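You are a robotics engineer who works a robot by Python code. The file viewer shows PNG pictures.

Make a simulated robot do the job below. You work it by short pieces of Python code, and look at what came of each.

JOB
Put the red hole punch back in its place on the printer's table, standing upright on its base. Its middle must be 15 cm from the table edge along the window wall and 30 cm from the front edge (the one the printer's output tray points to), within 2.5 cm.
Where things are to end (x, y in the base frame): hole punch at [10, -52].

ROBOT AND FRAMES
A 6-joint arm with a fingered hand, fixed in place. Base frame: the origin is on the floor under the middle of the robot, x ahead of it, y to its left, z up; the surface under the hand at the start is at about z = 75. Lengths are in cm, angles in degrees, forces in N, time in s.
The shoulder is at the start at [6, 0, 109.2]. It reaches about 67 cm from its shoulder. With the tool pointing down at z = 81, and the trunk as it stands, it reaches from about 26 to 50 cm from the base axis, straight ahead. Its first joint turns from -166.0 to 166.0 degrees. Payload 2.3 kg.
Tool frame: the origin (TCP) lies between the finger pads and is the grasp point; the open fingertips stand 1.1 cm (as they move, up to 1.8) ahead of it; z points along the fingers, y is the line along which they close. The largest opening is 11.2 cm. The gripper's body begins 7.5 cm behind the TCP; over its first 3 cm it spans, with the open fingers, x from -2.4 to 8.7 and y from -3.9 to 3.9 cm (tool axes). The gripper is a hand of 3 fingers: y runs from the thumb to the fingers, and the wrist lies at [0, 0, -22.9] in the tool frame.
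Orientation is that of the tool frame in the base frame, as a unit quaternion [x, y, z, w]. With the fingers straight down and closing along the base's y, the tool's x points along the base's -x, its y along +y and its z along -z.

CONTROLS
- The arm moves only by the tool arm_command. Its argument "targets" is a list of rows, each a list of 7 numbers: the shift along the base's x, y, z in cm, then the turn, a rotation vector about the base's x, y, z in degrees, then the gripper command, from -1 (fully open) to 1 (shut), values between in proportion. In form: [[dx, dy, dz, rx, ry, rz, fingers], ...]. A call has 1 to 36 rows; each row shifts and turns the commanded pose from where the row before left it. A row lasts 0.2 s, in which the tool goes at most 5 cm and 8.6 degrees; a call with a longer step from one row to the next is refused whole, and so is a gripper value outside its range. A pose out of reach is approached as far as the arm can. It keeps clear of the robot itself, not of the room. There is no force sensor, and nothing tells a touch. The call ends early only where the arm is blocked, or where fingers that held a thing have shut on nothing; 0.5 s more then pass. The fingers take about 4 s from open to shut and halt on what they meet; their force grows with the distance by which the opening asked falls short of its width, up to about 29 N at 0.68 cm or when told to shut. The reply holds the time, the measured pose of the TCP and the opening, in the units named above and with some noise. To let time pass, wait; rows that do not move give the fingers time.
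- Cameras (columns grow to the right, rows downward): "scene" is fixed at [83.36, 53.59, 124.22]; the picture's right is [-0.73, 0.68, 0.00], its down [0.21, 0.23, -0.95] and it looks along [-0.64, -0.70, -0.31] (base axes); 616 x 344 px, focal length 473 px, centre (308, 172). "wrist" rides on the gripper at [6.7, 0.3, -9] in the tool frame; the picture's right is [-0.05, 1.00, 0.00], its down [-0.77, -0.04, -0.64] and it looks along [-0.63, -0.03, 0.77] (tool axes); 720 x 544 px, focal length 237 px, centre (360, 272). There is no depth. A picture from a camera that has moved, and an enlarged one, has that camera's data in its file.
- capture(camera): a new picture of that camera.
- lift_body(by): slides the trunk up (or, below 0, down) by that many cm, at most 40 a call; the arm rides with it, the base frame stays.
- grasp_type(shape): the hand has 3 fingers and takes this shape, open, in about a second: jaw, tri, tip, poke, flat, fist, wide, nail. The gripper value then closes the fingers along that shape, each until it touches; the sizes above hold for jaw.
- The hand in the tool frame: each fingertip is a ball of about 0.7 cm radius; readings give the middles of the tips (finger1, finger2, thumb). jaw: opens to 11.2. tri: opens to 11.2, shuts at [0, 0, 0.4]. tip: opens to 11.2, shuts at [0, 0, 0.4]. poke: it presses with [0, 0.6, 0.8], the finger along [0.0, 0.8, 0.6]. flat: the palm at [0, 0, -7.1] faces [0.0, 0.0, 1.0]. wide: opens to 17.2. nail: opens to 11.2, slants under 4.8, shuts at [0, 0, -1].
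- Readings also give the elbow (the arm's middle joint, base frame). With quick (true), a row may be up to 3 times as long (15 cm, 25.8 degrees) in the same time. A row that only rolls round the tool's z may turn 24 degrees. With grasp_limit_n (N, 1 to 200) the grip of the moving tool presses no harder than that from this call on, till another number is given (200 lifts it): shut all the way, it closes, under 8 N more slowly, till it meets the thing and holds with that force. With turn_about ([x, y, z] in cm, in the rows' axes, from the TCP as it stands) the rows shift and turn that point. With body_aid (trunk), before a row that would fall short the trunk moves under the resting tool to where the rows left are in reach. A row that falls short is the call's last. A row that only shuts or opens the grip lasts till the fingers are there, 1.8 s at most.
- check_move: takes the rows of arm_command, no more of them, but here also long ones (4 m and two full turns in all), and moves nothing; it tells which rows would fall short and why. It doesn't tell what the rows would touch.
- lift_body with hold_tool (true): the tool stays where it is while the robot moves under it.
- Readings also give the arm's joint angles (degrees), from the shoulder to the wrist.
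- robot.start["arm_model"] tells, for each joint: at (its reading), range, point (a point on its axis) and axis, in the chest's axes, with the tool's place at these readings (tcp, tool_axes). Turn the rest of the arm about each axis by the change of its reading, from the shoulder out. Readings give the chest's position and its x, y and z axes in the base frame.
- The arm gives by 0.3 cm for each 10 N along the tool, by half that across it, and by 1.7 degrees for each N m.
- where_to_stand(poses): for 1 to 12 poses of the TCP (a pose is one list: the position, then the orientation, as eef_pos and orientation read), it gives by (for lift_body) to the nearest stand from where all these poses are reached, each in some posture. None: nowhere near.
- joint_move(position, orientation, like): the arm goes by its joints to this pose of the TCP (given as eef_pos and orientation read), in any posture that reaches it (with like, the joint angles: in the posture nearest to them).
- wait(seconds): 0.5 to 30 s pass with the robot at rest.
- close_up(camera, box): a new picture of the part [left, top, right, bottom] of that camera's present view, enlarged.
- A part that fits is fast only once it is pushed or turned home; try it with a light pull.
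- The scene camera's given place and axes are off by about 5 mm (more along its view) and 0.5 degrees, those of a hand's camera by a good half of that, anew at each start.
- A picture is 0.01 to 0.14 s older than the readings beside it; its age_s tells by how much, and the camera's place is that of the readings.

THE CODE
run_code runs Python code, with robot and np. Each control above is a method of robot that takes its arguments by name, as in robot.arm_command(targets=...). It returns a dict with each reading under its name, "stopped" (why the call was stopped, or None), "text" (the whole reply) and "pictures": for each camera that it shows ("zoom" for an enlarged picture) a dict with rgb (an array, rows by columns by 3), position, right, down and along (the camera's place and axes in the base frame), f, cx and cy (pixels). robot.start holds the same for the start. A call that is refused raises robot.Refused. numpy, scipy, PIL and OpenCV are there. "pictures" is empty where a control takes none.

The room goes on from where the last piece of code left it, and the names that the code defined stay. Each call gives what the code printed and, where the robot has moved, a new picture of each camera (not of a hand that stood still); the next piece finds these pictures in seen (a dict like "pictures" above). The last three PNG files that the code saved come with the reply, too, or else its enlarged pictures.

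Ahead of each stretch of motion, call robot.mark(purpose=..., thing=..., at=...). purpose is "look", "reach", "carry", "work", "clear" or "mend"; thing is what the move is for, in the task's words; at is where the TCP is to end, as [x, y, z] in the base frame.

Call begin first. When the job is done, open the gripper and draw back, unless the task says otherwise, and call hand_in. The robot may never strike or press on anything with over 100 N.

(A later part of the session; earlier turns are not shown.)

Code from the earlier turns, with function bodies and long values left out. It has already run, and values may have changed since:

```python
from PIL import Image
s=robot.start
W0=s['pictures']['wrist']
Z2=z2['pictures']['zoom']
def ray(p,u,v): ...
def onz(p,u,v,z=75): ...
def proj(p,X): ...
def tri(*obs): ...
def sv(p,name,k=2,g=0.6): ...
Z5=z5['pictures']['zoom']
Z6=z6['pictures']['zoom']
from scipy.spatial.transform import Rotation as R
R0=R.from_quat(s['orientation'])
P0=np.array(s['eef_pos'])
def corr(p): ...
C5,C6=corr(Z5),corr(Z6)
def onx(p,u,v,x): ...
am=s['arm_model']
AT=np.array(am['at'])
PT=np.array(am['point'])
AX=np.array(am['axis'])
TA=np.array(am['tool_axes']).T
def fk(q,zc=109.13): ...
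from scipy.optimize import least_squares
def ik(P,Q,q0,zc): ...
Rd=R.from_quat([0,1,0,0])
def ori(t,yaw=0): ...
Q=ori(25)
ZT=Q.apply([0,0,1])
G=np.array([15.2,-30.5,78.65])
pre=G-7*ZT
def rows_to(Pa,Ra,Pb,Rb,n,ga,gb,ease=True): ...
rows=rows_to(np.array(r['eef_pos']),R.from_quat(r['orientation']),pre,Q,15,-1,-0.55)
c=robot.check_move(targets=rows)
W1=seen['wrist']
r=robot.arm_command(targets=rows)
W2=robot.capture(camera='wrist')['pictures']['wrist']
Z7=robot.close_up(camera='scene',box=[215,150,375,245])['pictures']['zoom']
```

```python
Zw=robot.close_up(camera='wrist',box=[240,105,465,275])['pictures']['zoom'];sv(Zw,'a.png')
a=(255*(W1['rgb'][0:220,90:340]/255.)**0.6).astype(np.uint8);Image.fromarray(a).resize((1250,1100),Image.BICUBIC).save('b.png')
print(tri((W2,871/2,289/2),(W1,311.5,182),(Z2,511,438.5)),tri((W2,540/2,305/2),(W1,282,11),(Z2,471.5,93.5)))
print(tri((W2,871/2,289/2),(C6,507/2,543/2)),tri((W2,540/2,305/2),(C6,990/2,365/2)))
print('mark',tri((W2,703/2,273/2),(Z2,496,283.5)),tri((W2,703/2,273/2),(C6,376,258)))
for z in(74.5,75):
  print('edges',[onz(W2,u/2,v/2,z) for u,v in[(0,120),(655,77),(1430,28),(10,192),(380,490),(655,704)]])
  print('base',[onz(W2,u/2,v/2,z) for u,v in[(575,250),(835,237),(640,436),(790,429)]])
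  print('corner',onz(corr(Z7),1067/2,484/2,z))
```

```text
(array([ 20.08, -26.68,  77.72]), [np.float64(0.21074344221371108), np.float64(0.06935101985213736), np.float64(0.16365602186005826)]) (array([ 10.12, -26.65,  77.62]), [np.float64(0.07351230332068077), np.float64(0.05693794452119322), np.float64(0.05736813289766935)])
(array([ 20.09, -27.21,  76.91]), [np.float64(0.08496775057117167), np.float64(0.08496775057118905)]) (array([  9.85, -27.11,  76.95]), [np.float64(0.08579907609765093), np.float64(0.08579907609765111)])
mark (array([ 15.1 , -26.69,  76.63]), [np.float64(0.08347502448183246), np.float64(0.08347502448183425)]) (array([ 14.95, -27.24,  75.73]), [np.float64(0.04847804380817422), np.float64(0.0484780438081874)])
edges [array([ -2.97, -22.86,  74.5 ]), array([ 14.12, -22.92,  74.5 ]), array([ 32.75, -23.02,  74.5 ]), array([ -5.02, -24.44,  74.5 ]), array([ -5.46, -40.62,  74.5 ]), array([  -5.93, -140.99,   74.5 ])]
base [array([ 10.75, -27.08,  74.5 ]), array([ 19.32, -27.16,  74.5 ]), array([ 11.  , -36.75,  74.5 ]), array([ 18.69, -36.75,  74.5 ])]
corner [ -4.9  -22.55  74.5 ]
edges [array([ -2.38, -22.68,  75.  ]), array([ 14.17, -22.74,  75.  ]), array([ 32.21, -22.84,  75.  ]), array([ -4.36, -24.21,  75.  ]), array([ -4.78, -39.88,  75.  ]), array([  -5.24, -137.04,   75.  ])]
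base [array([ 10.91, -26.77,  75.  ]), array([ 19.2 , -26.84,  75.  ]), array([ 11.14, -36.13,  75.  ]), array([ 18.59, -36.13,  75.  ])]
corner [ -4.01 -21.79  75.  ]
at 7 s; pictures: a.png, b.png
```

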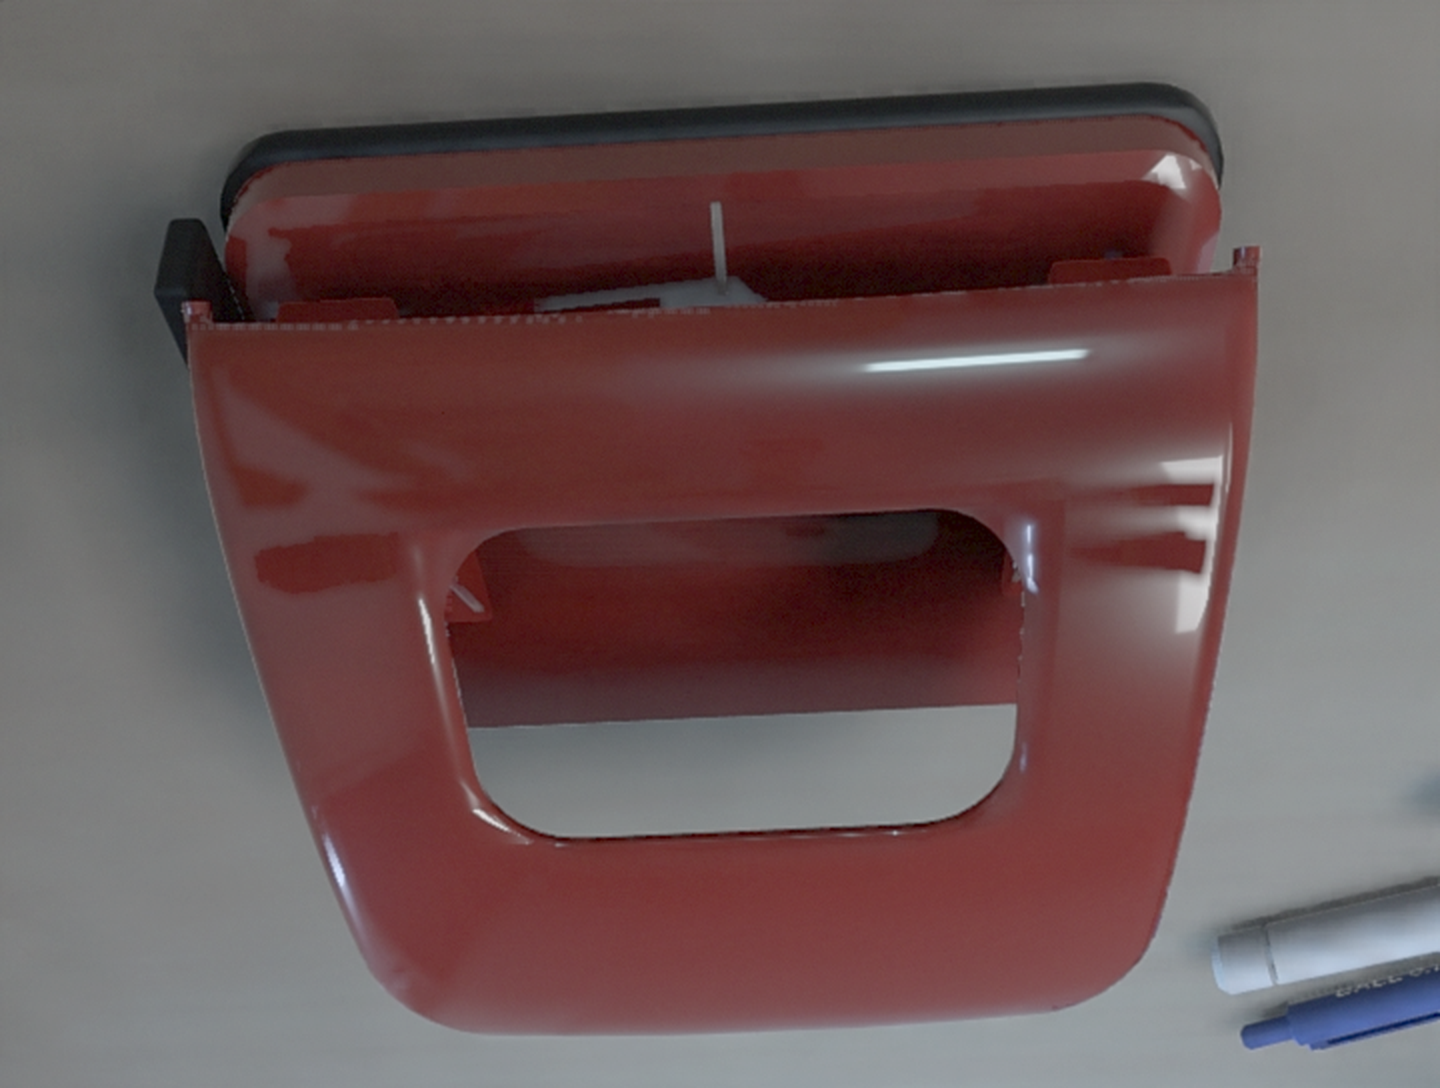

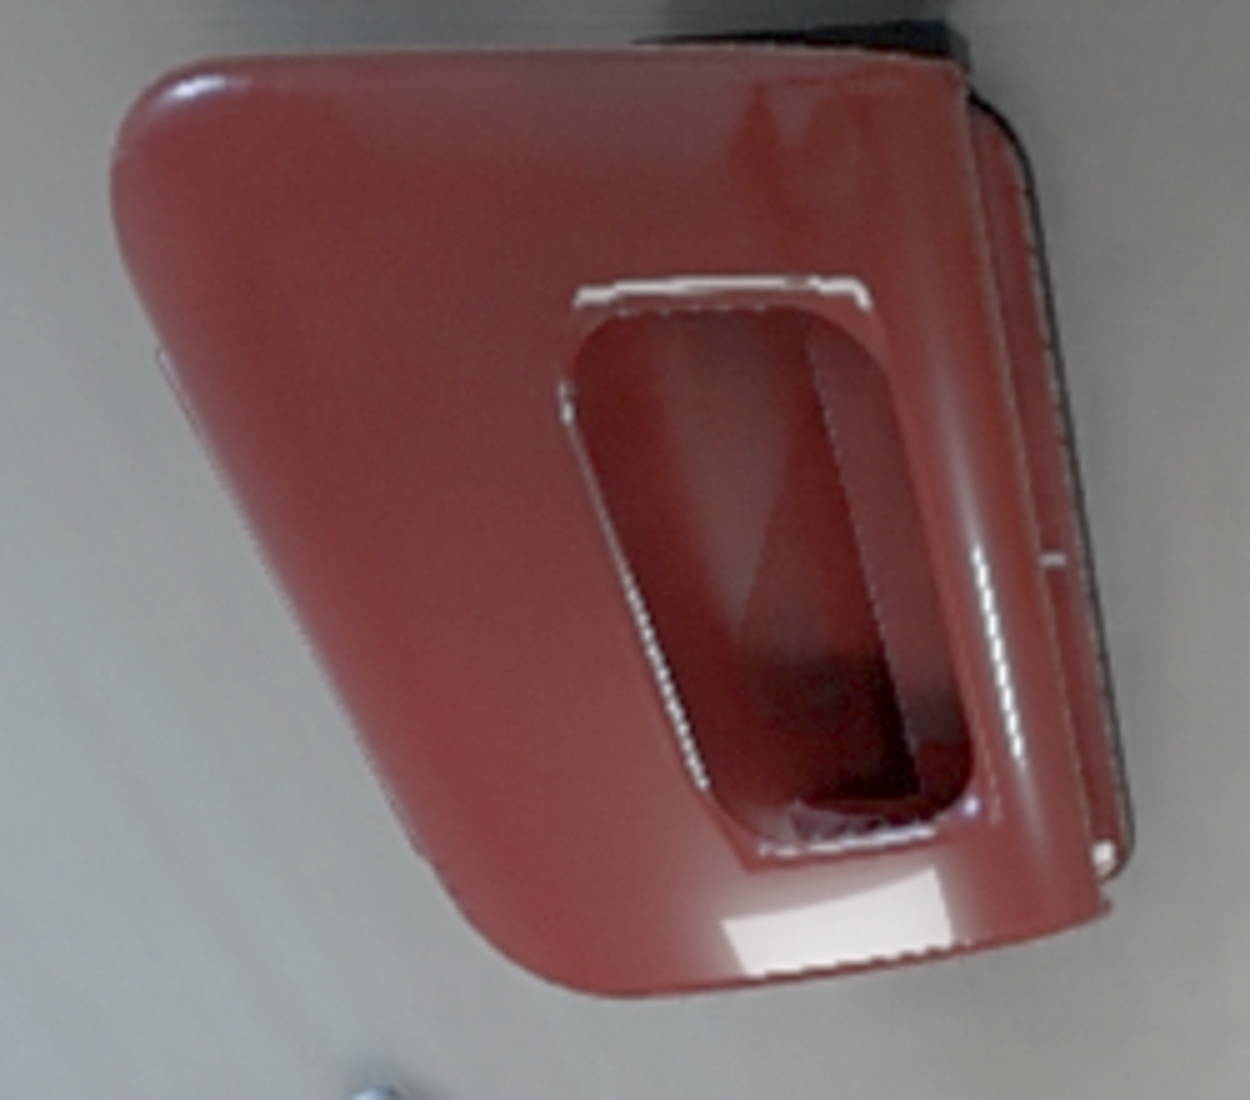

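```python
def adj(p,x):
    q=dict(p);M=np.array([p['right'],p['down'],p['along']]).T
    q['position']=np.array(p['position'])+M@x[:3];M2=M@R.from_rotvec(x[3:6],degrees=True).as_matrix()
    q['right'],q['down'],q['along']=M2.T;return q
P2=np.array(r['eef_pos']);R2=R.from_quat(r['orientation'])
feat=[
 [('w',Zw,1246/2,250/2),('w',W1,90+1107/5,908/5),('w',Z2,511,438.5),('s',Z6,507/2,543/2)],
 [('w',Zw,196/2,304/2),('w',W1,90+965/5,72/5),('w',Z2,471.5,94.5),('s',Z6,988/2,367/2)],
 [('w',Zw,716/2,203/2),('w',W1,90+1063/5,559/5),('w',Z2,496.5,283.5),('s',Z6,376,258)],
 [('w',Zw,172/2,291/2),('w',Z2,930/2,165/2),('s',Z6,995/2,387/2)],
 [('w',W2,931/2,464/2),('w',W1,220,239),('w',W0,262,190),('s',Z7,78/2,572/2)],
 [('w',W2,862/2,512/2),('w',W1,162,220),('w',W0,226,174),('s',Z7,65/2,503/2)],
]
known=[('s',Z5,u/2,v/2,P0+R0.apply(t)) for (u,v),t in zip([(756,611),(697,622),(414,541)],s['fingertips'])]
known+=[('s',Z7,u/2,v/2,P2+R2.apply(t)) for (u,v),t in zip([(394,388),(358,349),(725,265)],r['fingertips'])]
known+=[('w',W2,u/2,v/2,P2+R2.apply(r['fingertips'][i])) for u,v,i in[(1043,484,0),(420,538,2)]]
def res(x):
    o=[];cal={'s':x[:6],'w':x[6:12]}
    for i,f in enumerate(feat):
        for k,p,u,v in f:o+=list((proj(adj(p,cal[k]),x[12+3*i:15+3*i])-[u,v])/p['f']/(0.0008 if k=='s' else 0.003)/(2 if i>2 else 1))
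    for k,p,u,v,X in known:o+=list((proj(adj(p,cal[k]),X)-[u,v])/p['f']/(0.001 if k=='s' else 0.012))
    o+=list(x[:12]/[.5,.5,.8,.5,.5,.5,.3,.3,.4,.3,.3,.3]);return o
x0=np.r_[np.zeros(12),np.concatenate([tri(*[o[1:] for o in f])[0] for f in feat])]
o=least_squares(res,x0);CS,CW=o.x[:6],o.x[6:12]
print(CS,CW,o.cost);print(o.x[12:].reshape(-1,3))
A6=adj(Z6,CS);xr=o.x[12]+0.1
print('flange lower',[onx(A6,u/2,v/2,xr-d) for u,v,d in[(500,540,0),(440,465,0),(380,395,0.05),(300,315,.1),(215,240,.3)]])
print('flange upper',[onx(A6,u/2,v/2,xr-d) for u,v,d in[(500,490,.2),(470,430,.2),(420,365,.25),(330,280,.3),(230,210,.5)]])
print('base side',[onx(A6,u/2,v/2,xr+0.1) for u,v in[(215,525),(480,660)]])
print('corner',[onz(adj(Z7,CS),1067/2,484/2,z) for z in(74.8,75,75.2)],[onz(adj(W2,CW),u/2,v/2,75) for u,v in[(655,77),(10,192),(380,490)]])
```

```text
[-0.16 -0.04  0.61  0.33  0.18 -0.16] [-0.02  0.04 -0.58 -0.13  0.07 -0.12] 8.095842197269453
[[ 20.12 -26.84  77.16]
 [  9.84 -26.82  77.14]
 [ 15.01 -26.83  76.04]
 [  9.43 -27.08  76.58]
 [ 26.71 -39.03  75.43]
 [ 23.99 -44.11  75.54]]
flange lower [array([ 20.22, -26.87,  77.23]), array([ 20.22, -28.36,  78.02]), array([ 20.17, -29.94,  78.69]), array([ 20.12, -32.07,  79.39]), array([ 19.92, -34.6 ,  79.86])]
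flange upper [array([ 20.02, -27.1 ,  77.95]), array([ 20.02, -27.83,  78.73]), array([ 19.97, -29.14,  79.41]), array([ 19.92, -31.51,  80.12]), array([ 19.72, -34.43,  80.39])]
base side [array([ 20.32, -34.32,  74.99]), array([ 20.32, -27.32,  75.04])]
corner [array([ -4.79, -22.41,  74.8 ]), array([ -4.43, -22.1 ,  75.  ]), array([ -4.08, -21.79,  75.2 ])] [array([ 14.12, -22.38,  75.  ]), array([ -4.81, -23.93,  75.  ]), array([ -5.27, -40.  ,  75.  ])]
at 7 s; pictures: none, as the robot has not moved
```

```python
G=np.array([15.0,-30.5,78.8])
rows=rows_to(P2,R2,G,Q,7,-0.55,-0.42)
r=robot.arm_command(targets=rows);print(r['text'])
Z8=robot.close_up(camera='scene',box=[230,180,330,245])['pictures']['zoom'];sv(Z8,'b.png')
W3=robot.capture(camera='wrist')['pictures']['wrist'];sv(W3,'a.png')
```

```text
time_s: 8.9
eef_pos: [14.93, -30.37, 78.78]
orientation: [0.692, 0.689, -0.152, 0.153]
finger_gap: 11.77
shape: wide
fingertips: [[1.06, 6.75, 0.19], [-0.96, 6.77, 0.24], [-0.01, -6.9, 0.11]]
joint angles: [66.6, 12.6, 0.0, 131.6, -41.8, 18.4, -37.0]
elbow: [9.06, -7.26, 114.99]
joints allow a turn about the tool's z of: [210.0, -130.0]
trunk travel left (down, up): [-28.7, 30.3]
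chest position: [-0.09, 0.01, 93.17]
chest axes: [[1.0, 0.0, 0.001], [0.0, 1.0, -0.0004], [-0.001, 0.0004, 1.0]]
at 9 s; pictures: scene, wrist, b.png, a.png
```

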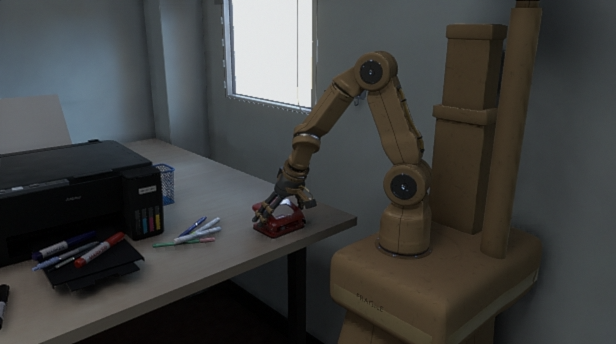

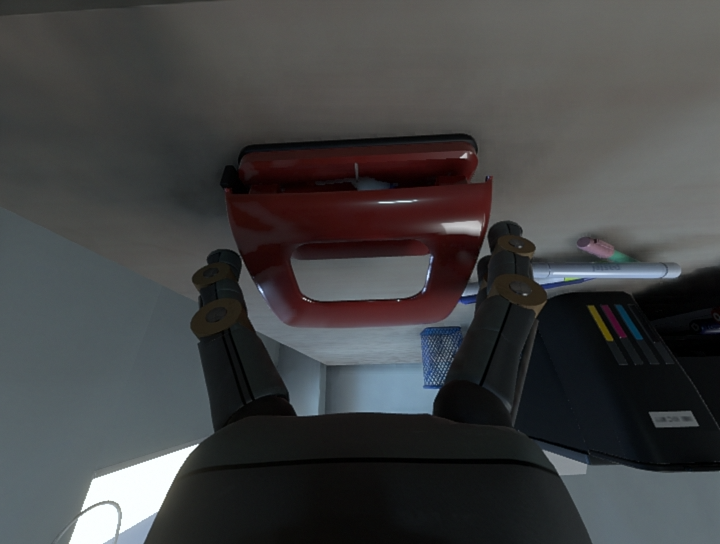

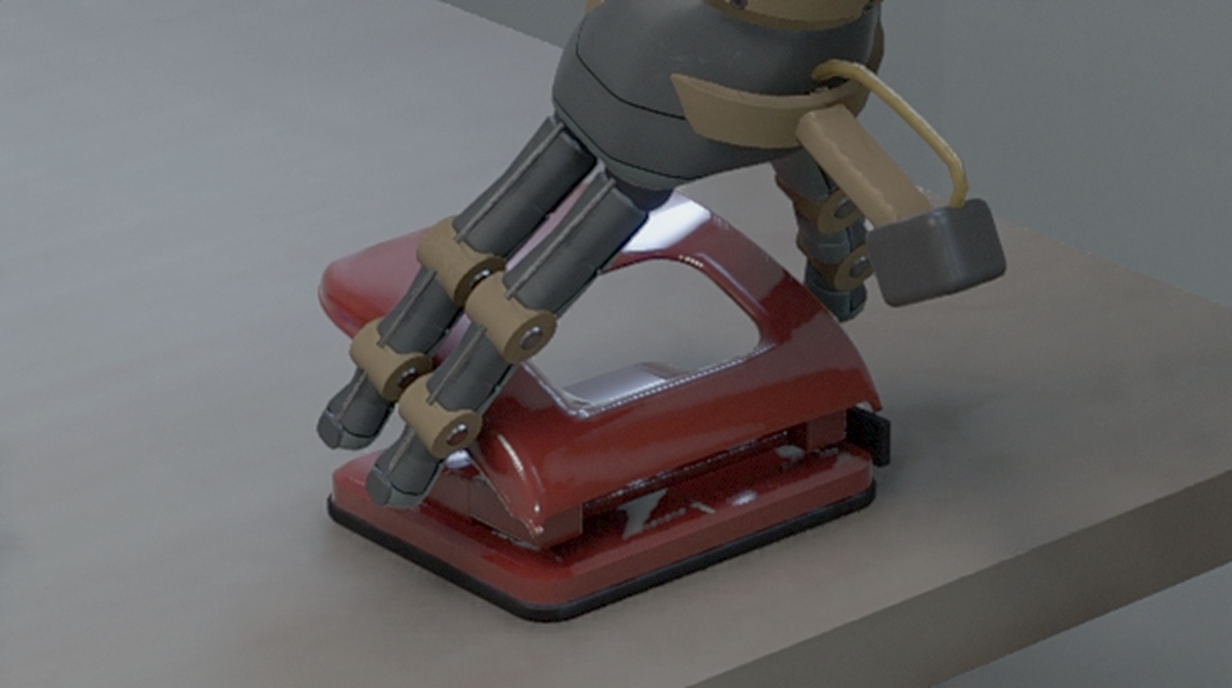

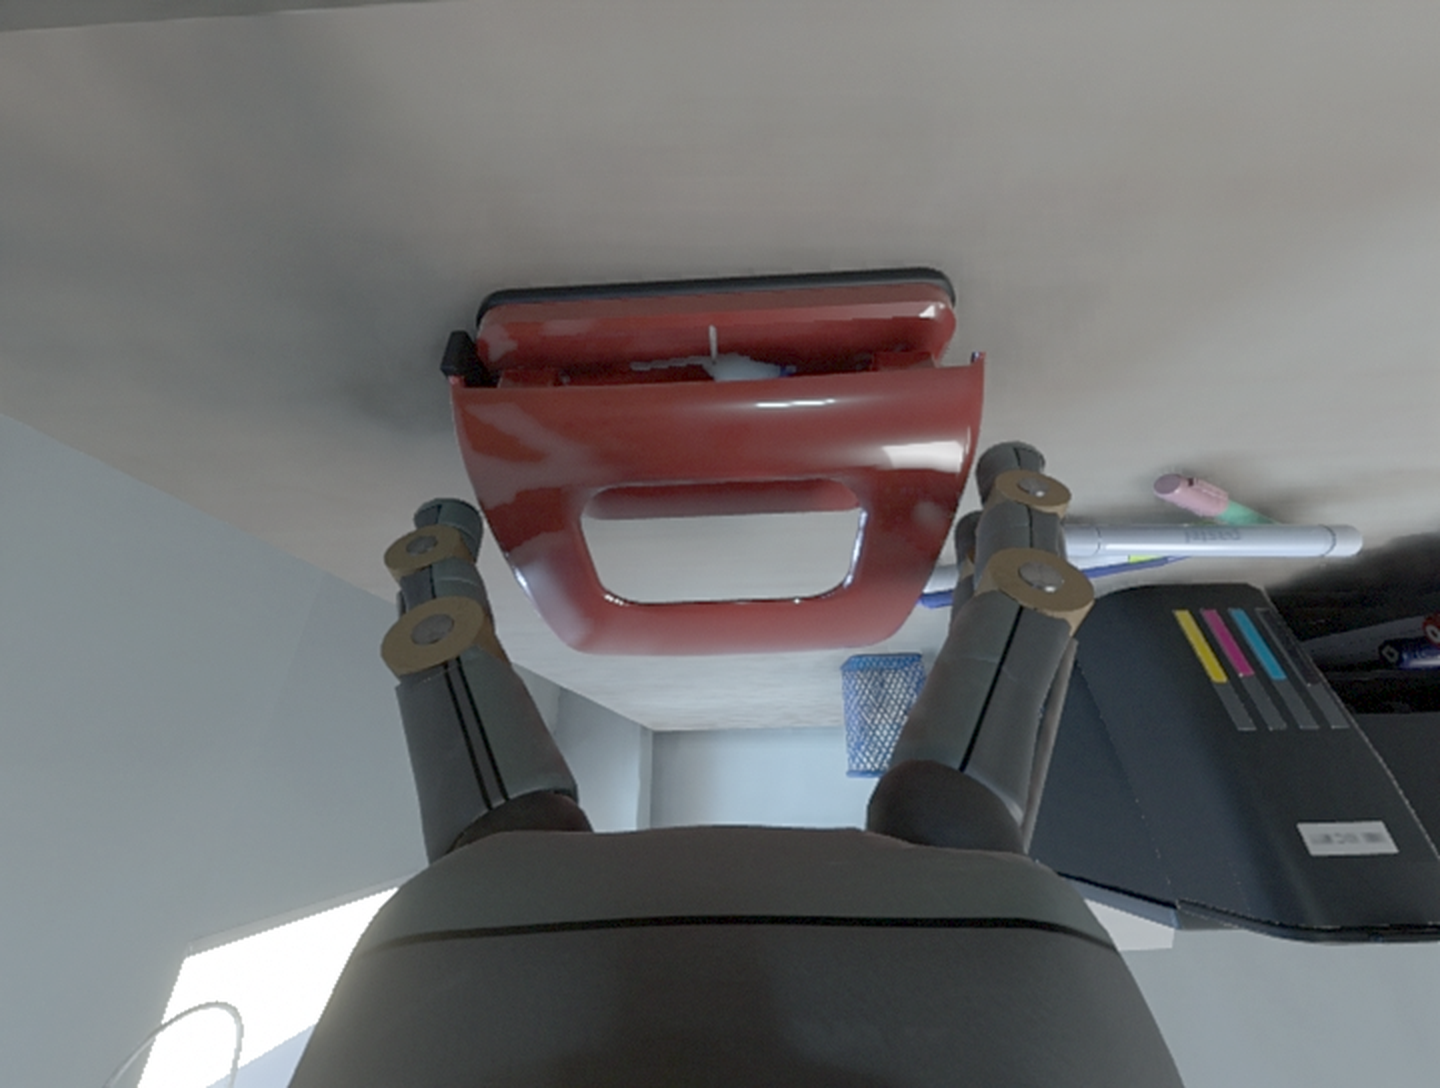

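```python
r=robot.arm_command(targets=[[0,0,0,0,0,0,1]],grasp_limit_n=20);print(r['text'])
Z9=robot.close_up(camera='scene',box=[230,180,330,245])['pictures']['zoom'];sv(Z9,'b.png')
W4=robot.capture(camera='wrist')['pictures']['wrist'];sv(W4,'a.png')
```

```text
time_s: 10.5
eef_pos: [14.93, -30.32, 78.75]
orientation: [0.689, 0.692, -0.152, 0.153]
finger_gap: 10.24
shape: wide
fingertips: [[0.96, 5.7, 0.51], [-0.98, 5.59, 0.53], [0.02, -5.61, 0.37]]
joint angles: [66.8, 12.5, 0.0, 131.6, -41.5, 18.3, -37.9]
elbow: [9.39, -7.26, 114.97]
joints allow a turn about the tool's z of: [210.0, -130.0]
trunk travel left (down, up): [-28.7, 30.3]
chest position: [-0.11, 0.04, 93.17]
chest axes: [[1.0, 0.0, 0.0011], [0.0, 1.0, -0.0006], [-0.0011, 0.0006, 1.0]]
at 10 s; pictures: scene, wrist, b.png, a.png
```

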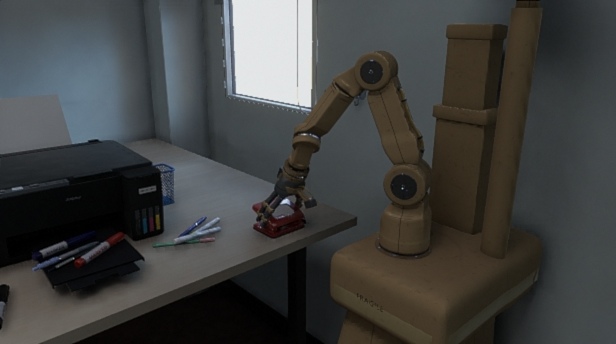

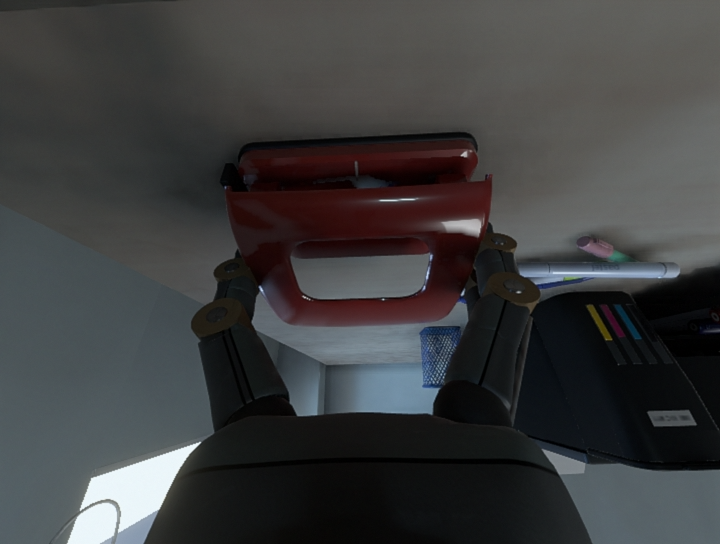

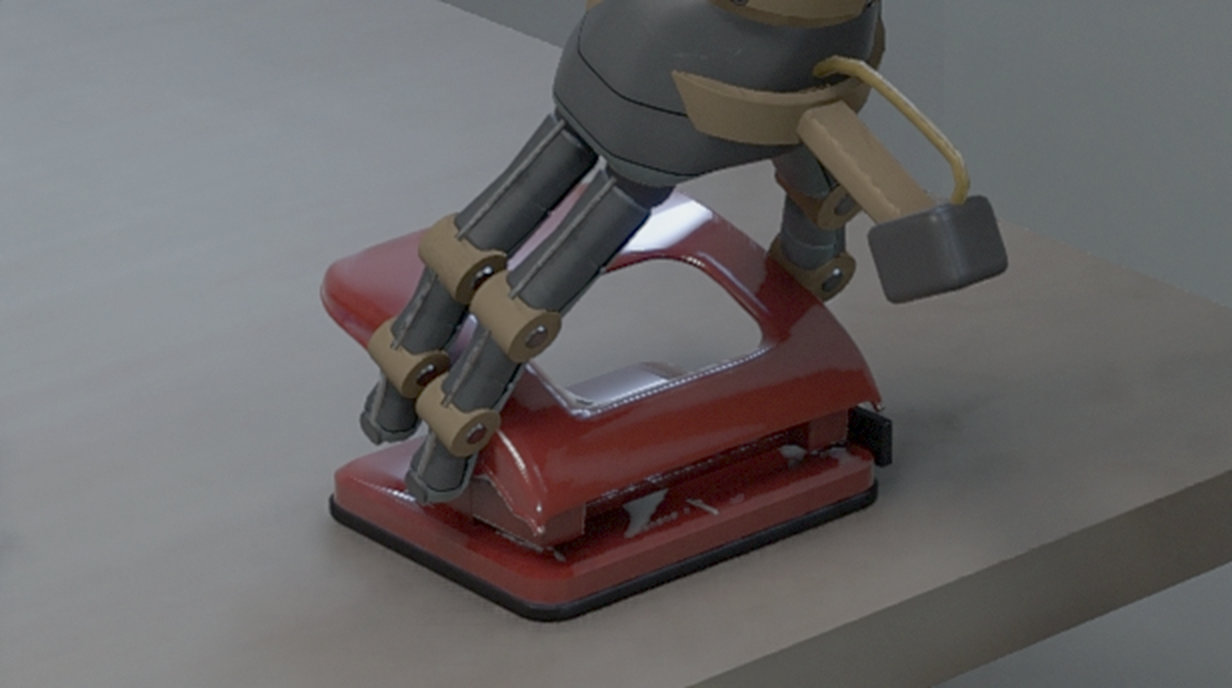

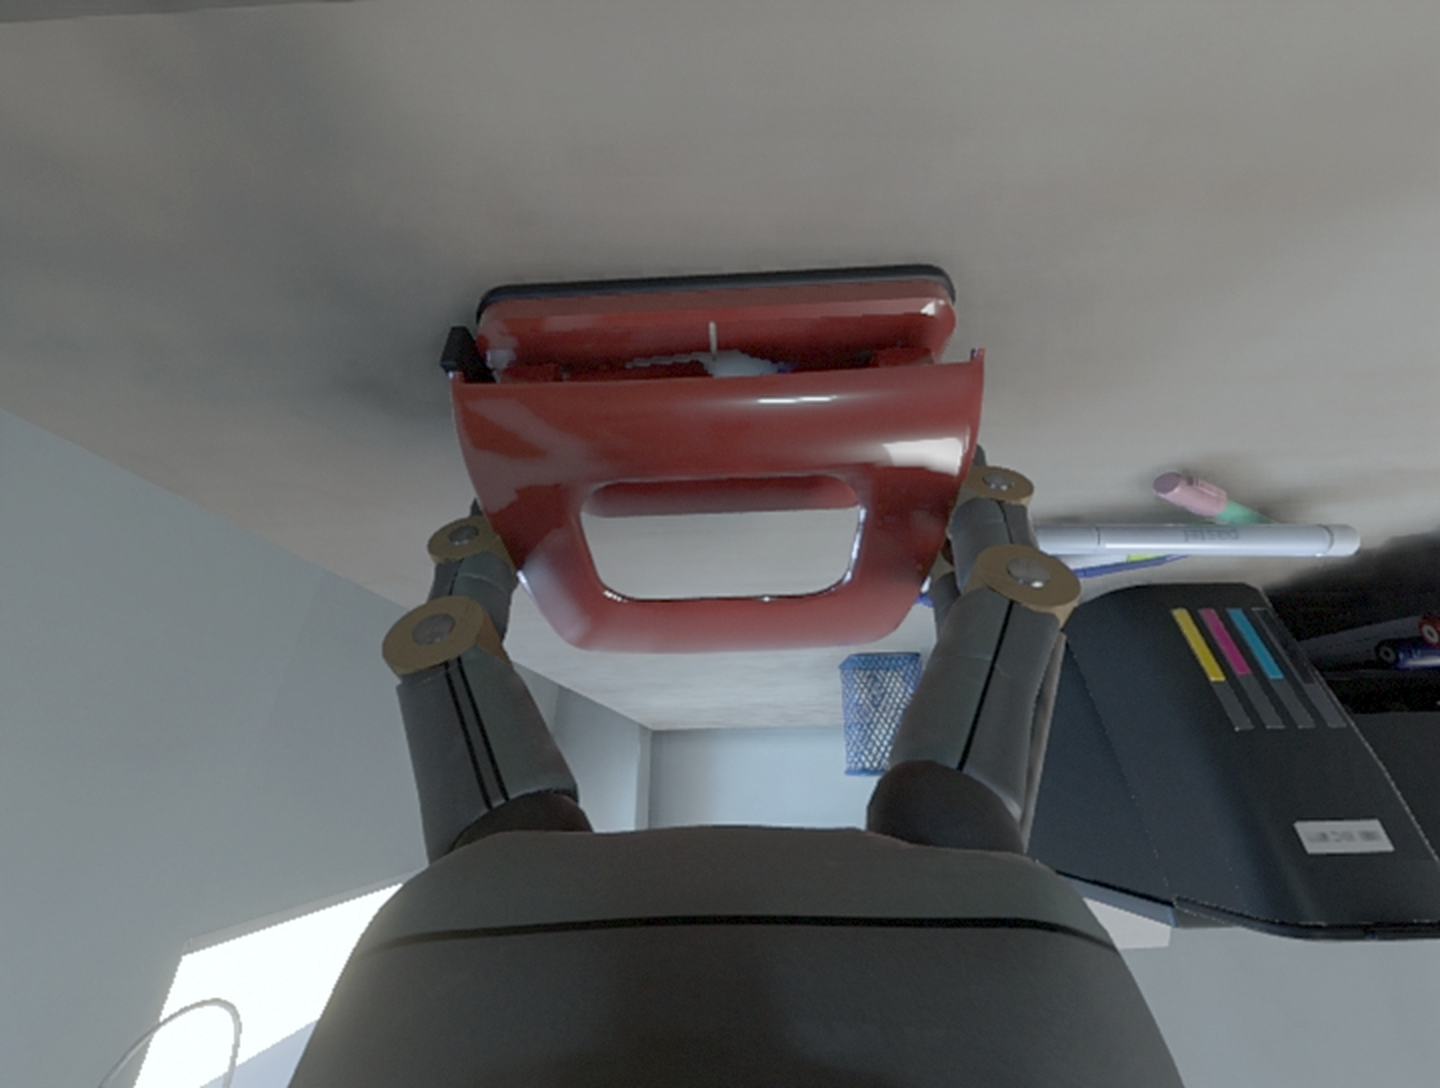

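```python
PG=np.array(r['eef_pos']);RG=R.from_quat(r['orientation'])
D=PG+np.array([-4.95,-21.25,0])
c=robot.check_move(targets=[[0,0,3,0,0,0,1],[-4.95,-21.25,0,0,0,0,1],[0,0,-3,0,0,0,1],[0,6,10,0,0,0,1]]);print(c['text'])
if 'every row is in reach' in c['text']:
    robot.mark(purpose='carry',thing='red hole punch',at=D.tolist())
    r=robot.arm_command(targets=[[0,0,dz,0,0,0,1] for dz in(0.5,0.9,1.0,0.6)]);print(r['text'])
    Z9=robot.close_up(camera='scene',box=[230,175,330,240])['pictures']['zoom'];sv(Z9,'b.png')
```

```text
every row is in reach
fingertips at the last pose, as now bent (base frame): [[15.8, -45.1, 87.9], [15.7, -46.9, 88.8], [4.5, -46.0, 88.5]]
time_s: 11.6
eef_pos: [15.11, -30.54, 81.83]
orientation: [0.689, 0.693, -0.149, 0.154]
finger_gap: 10.23
shape: wide
fingertips: [[0.96, 5.7, 0.51], [-0.98, 5.59, 0.53], [0.02, -5.61, 0.37]]
joint angles: [66.8, 7.2, 0.0, 128.2, -30.9, 26.9, -53.6]
elbow: [8.12, -5.53, 115.23]
joints allow a turn about the tool's z of: [220.0, -120.0]
trunk travel left (down, up): [-28.7, 30.3]
chest position: [-0.09, 0.01, 93.16]
chest axes: [[1.0, 0.0, 0.0009], [0.0, 1.0, -0.0003], [-0.0009, 0.0003, 1.0]]
at 12 s; pictures: scene, wrist, b.png
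```

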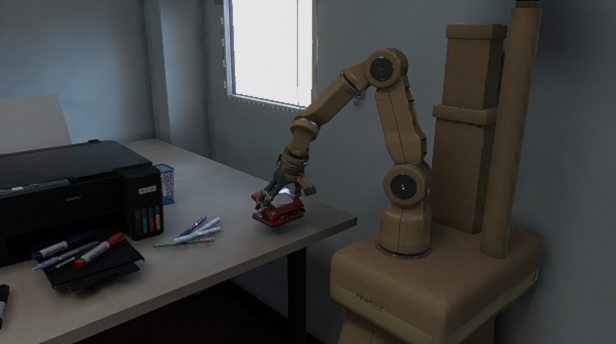

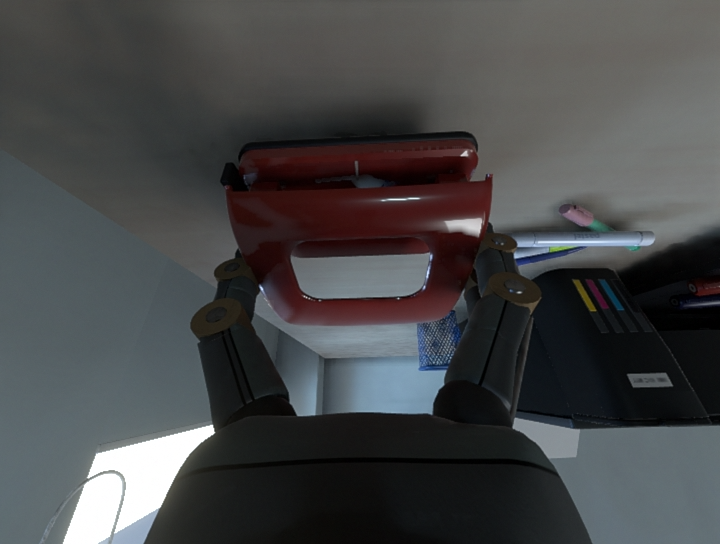

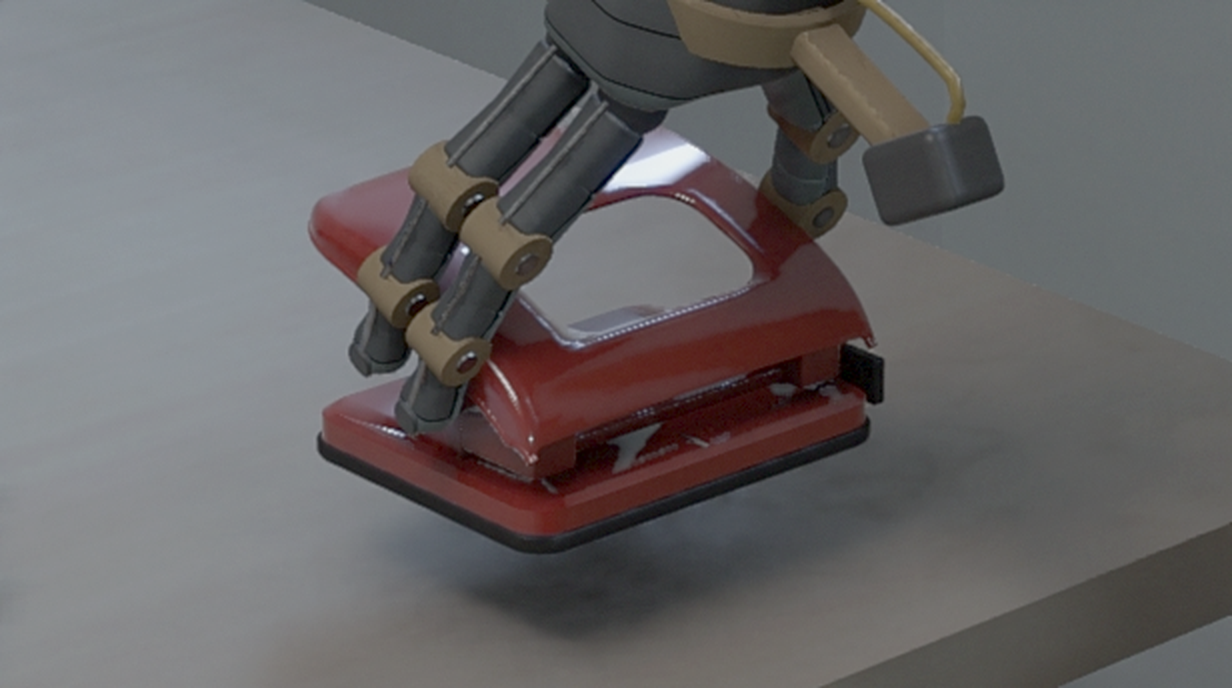

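```python
Pc=np.array(r['eef_pos']);dl=D-Pc;dl[2]-=0.05
n=18;t=np.linspace(0,1,n+1)
sm=lambda u:(lambda v:3*v**2-2*v**3)(np.clip(u,0,1))
path=np.c_[np.outer(sm(t/0.78),dl[:2]),dl[2]*sm((t-0.52)/0.48)]
rows=[list(map(float,d))+[0,0,0,1] for d in np.diff(path,axis=0)]
r=robot.arm_command(targets=rows);print(r['text'],D)
Z10=robot.close_up(camera='scene',box=[185,140,305,215])['pictures']['zoom'];sv(Z10,'b.png')
for X in o.x[12:21].reshape(-1,3): print(proj(adj(Z10,CS),X+[-5,-21.25,0])*2)
```

```text
time_s: 15.4
eef_pos: [9.95, -51.63, 78.85]
orientation: [0.687, 0.693, -0.154, 0.153]
finger_gap: 10.12
shape: wide
fingertips: [[0.96, 5.7, 0.51], [-0.96, 5.53, 0.42], [0.02, -5.61, 0.37]]
joint angles: [84.6, 58.2, 0.0, 48.4, -18.3, 56.7, -98.5]
elbow: [7.95, -20.78, 102.51]
joints allow a turn about the tool's z of: [270.0, -70.0]
trunk travel left (down, up): [-28.7, 30.3]
chest position: [-0.16, 0.01, 93.28]
chest axes: [[1.0, 0.0, 0.0012], [0.0, 1.0, 0.0003], [-0.0012, -0.0003, 1.0]] [  9.98 -51.57  78.75]
[552.93 557.37]
[826.13 477.66]
[693.38 550.54]
at 15 s; pictures: scene, wrist, b.png
```

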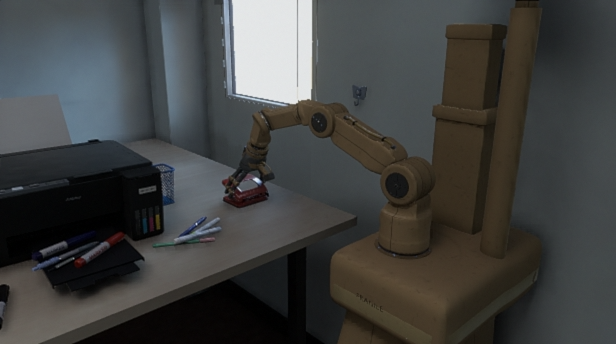

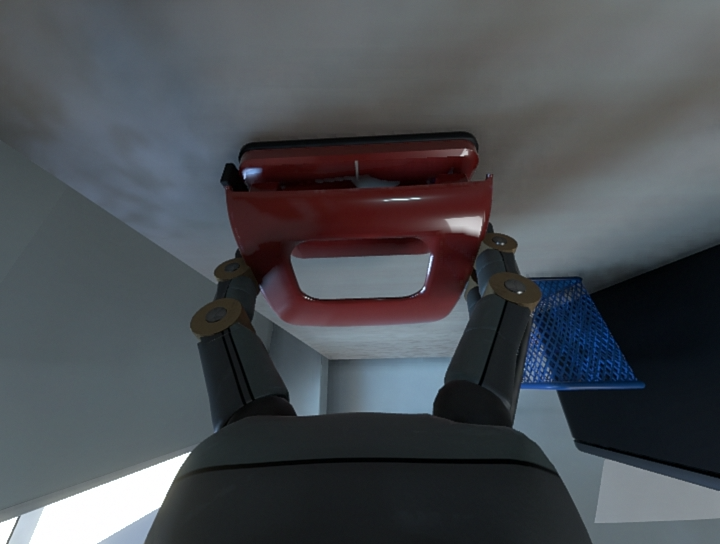

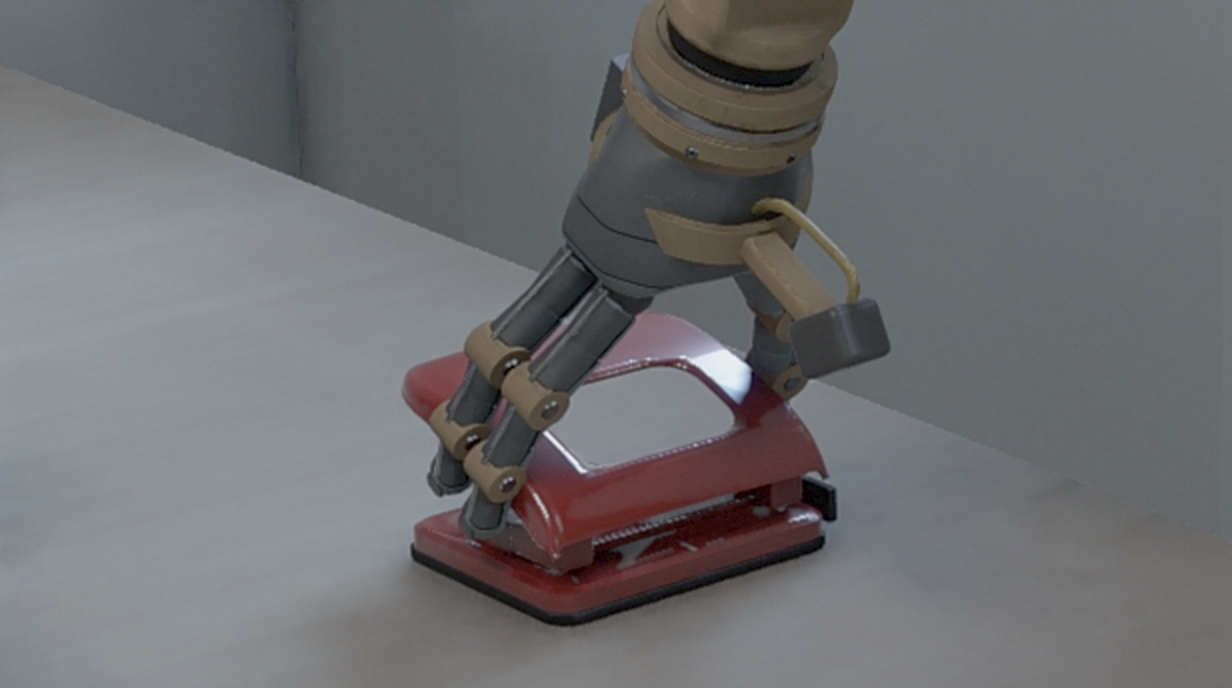

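```python
Pc=np.array(r['eef_pos']);E=Pc+[0,9,13]
rows=rows_to(Pc,Q,E,Q,9,-0.58,-0.58)
c=robot.check_move(targets=rows);print(c['text'])
robot.mark(purpose='clear',thing='red hole punch',at=E.tolist())
r=robot.arm_command(targets=[[0,0,0,0,0,0,-0.58]]);print(r['finger_gap'],r['fingertips'])
if r['finger_gap']>12 and 'every row is in reach' in c['text']:
    r=robot.arm_command(targets=rows);print(r['text'])
Z11=robot.close_up(camera='scene',box=[205,165,285,215])['pictures']['zoom'];sv(Z11,'b.png')
W5=robot.capture(camera='wrist')['pictures']['wrist'];sv(W5,'a.png')
for X in o.x[12:21].reshape(-1,3): print(proj(adj(Z11,CS),X+[-5,-21.25,0])*2,proj(adj(W5,CW),X+[-5,-21.25,0])*2)
```

```text
every row is in reach
fingertips at the last pose, as now bent (base frame): [[15.6, -41.8, 90.8], [15.5, -43.6, 91.7], [4.3, -42.7, 91.3]]
13.62 [[1.02, 7.52, -0.3], [-0.99, 7.36, -0.28], [-0.02, -7.5, -0.36]]
time_s: 19.8
eef_pos: [10.01, -42.63, 91.84]
orientation: [0.688, 0.693, -0.153, 0.153]
finger_gap: 13.62
shape: wide
fingertips: [[1.02, 7.52, -0.3], [-0.99, 7.36, -0.28], [-0.02, -7.5, -0.36]]
joint angles: [82.9, 23.5, 0.0, 75.7, -21.4, 65.6, -99.9]
elbow: [7.55, -12.2, 112.76]
joints allow a turn about the tool's z of: [270.0, -70.0]
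trunk travel left (down, up): [-28.7, 30.3]
chest position: [-0.15, 0.05, 93.28]
chest axes: [[1.0, 0.0, 0.0011], [0.0, 1.0, -0.0001], [-0.0011, 0.0001, 1.0]]
[521.19 492.06] [825.26 305.01]
[930.98 372.49] [614.22 312.78]
[731.86 481.81] [719.4  293.62]
at 20 s; pictures: scene, wrist, b.png, a.png
```

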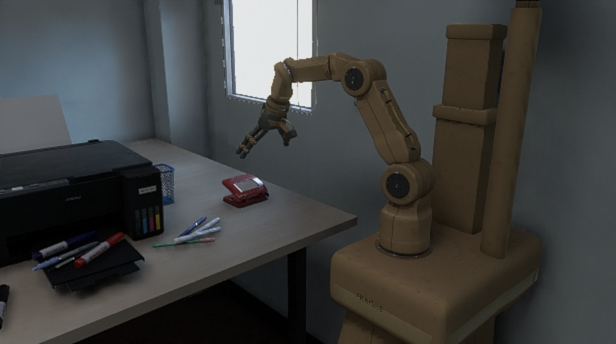

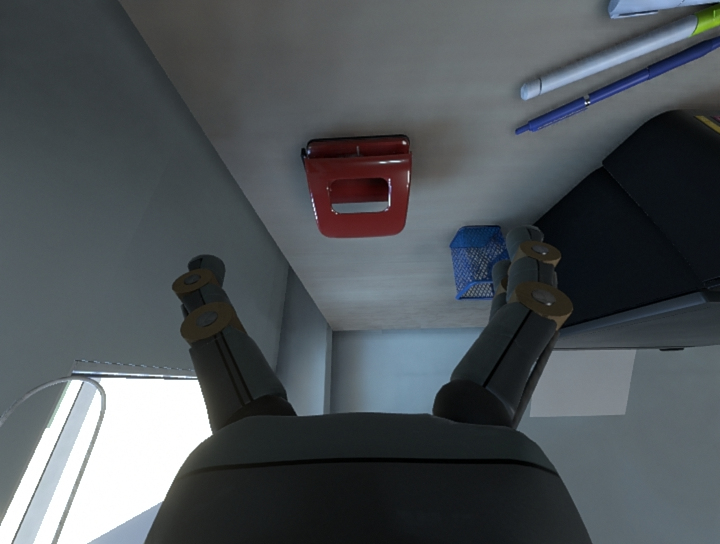

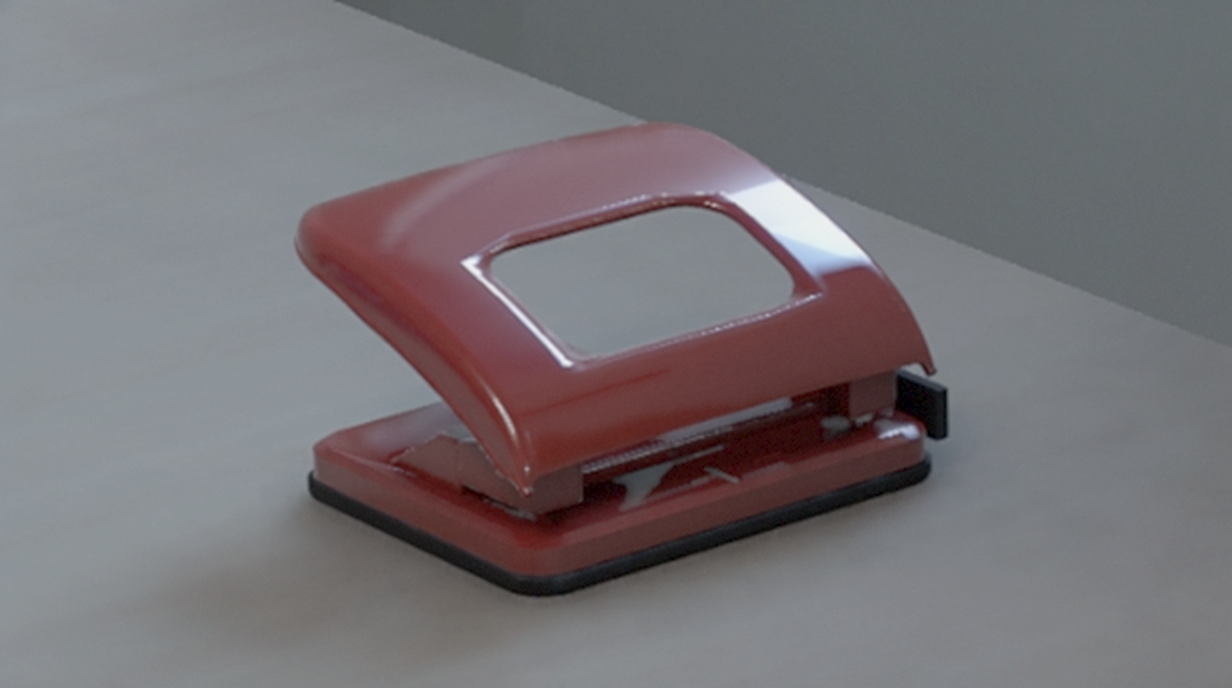

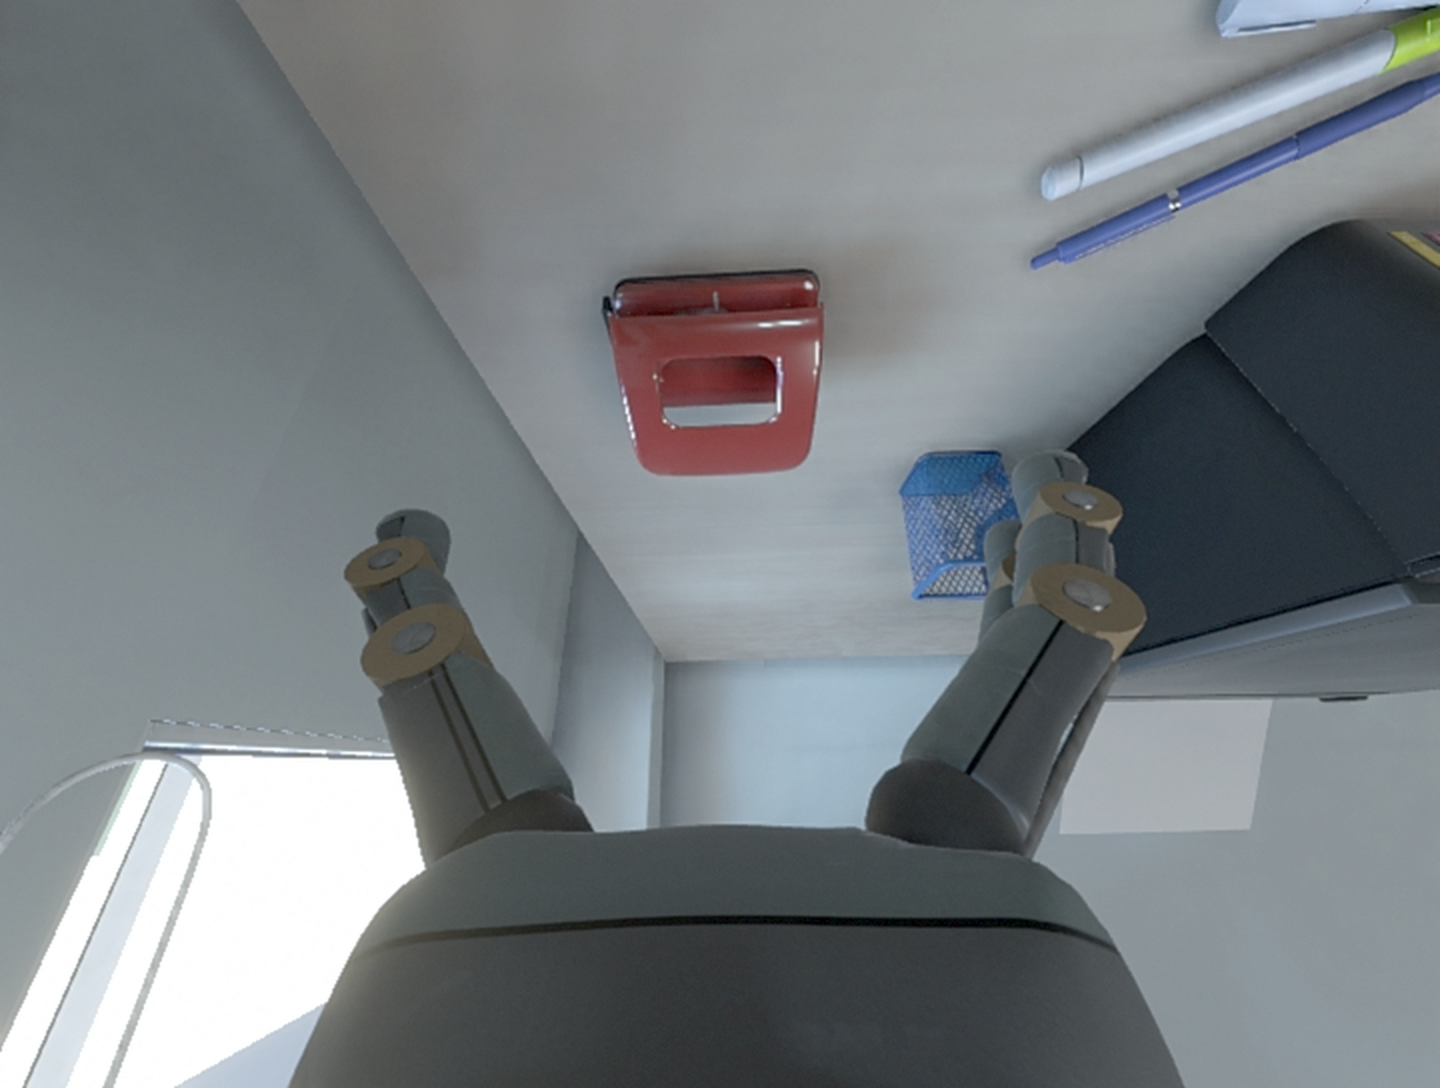

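```python
A,B=adj(Z11,CS),adj(W5,CW)
h=[tri((A,u/2,v/2),(B,a/2,b/2))[0] for u,v,a,b in[(526,490,822,304),(932,372,610,313)]]
mid=np.mean(h,0)+(np.array([15,-30.75,77.15])-o.x[12:18].reshape(2,3).mean(0))
ew=onz(B,480/2,378/2);ef=onz(adj(W2,CW),655/2,77/2)
print(mid,'window edge',ew,mid[0]-ew[0],'front edge',ef[1]-mid[1])
```

```text
[  9.83 -52.06  77.09] window edge [ -5.21 -54.02  75.  ] 15.035907406612385 front edge 29.682215532158256
at 20 s; pictures: none, as the robot has not moved
```

Request:
hand_in()

```text
Handed in.
```

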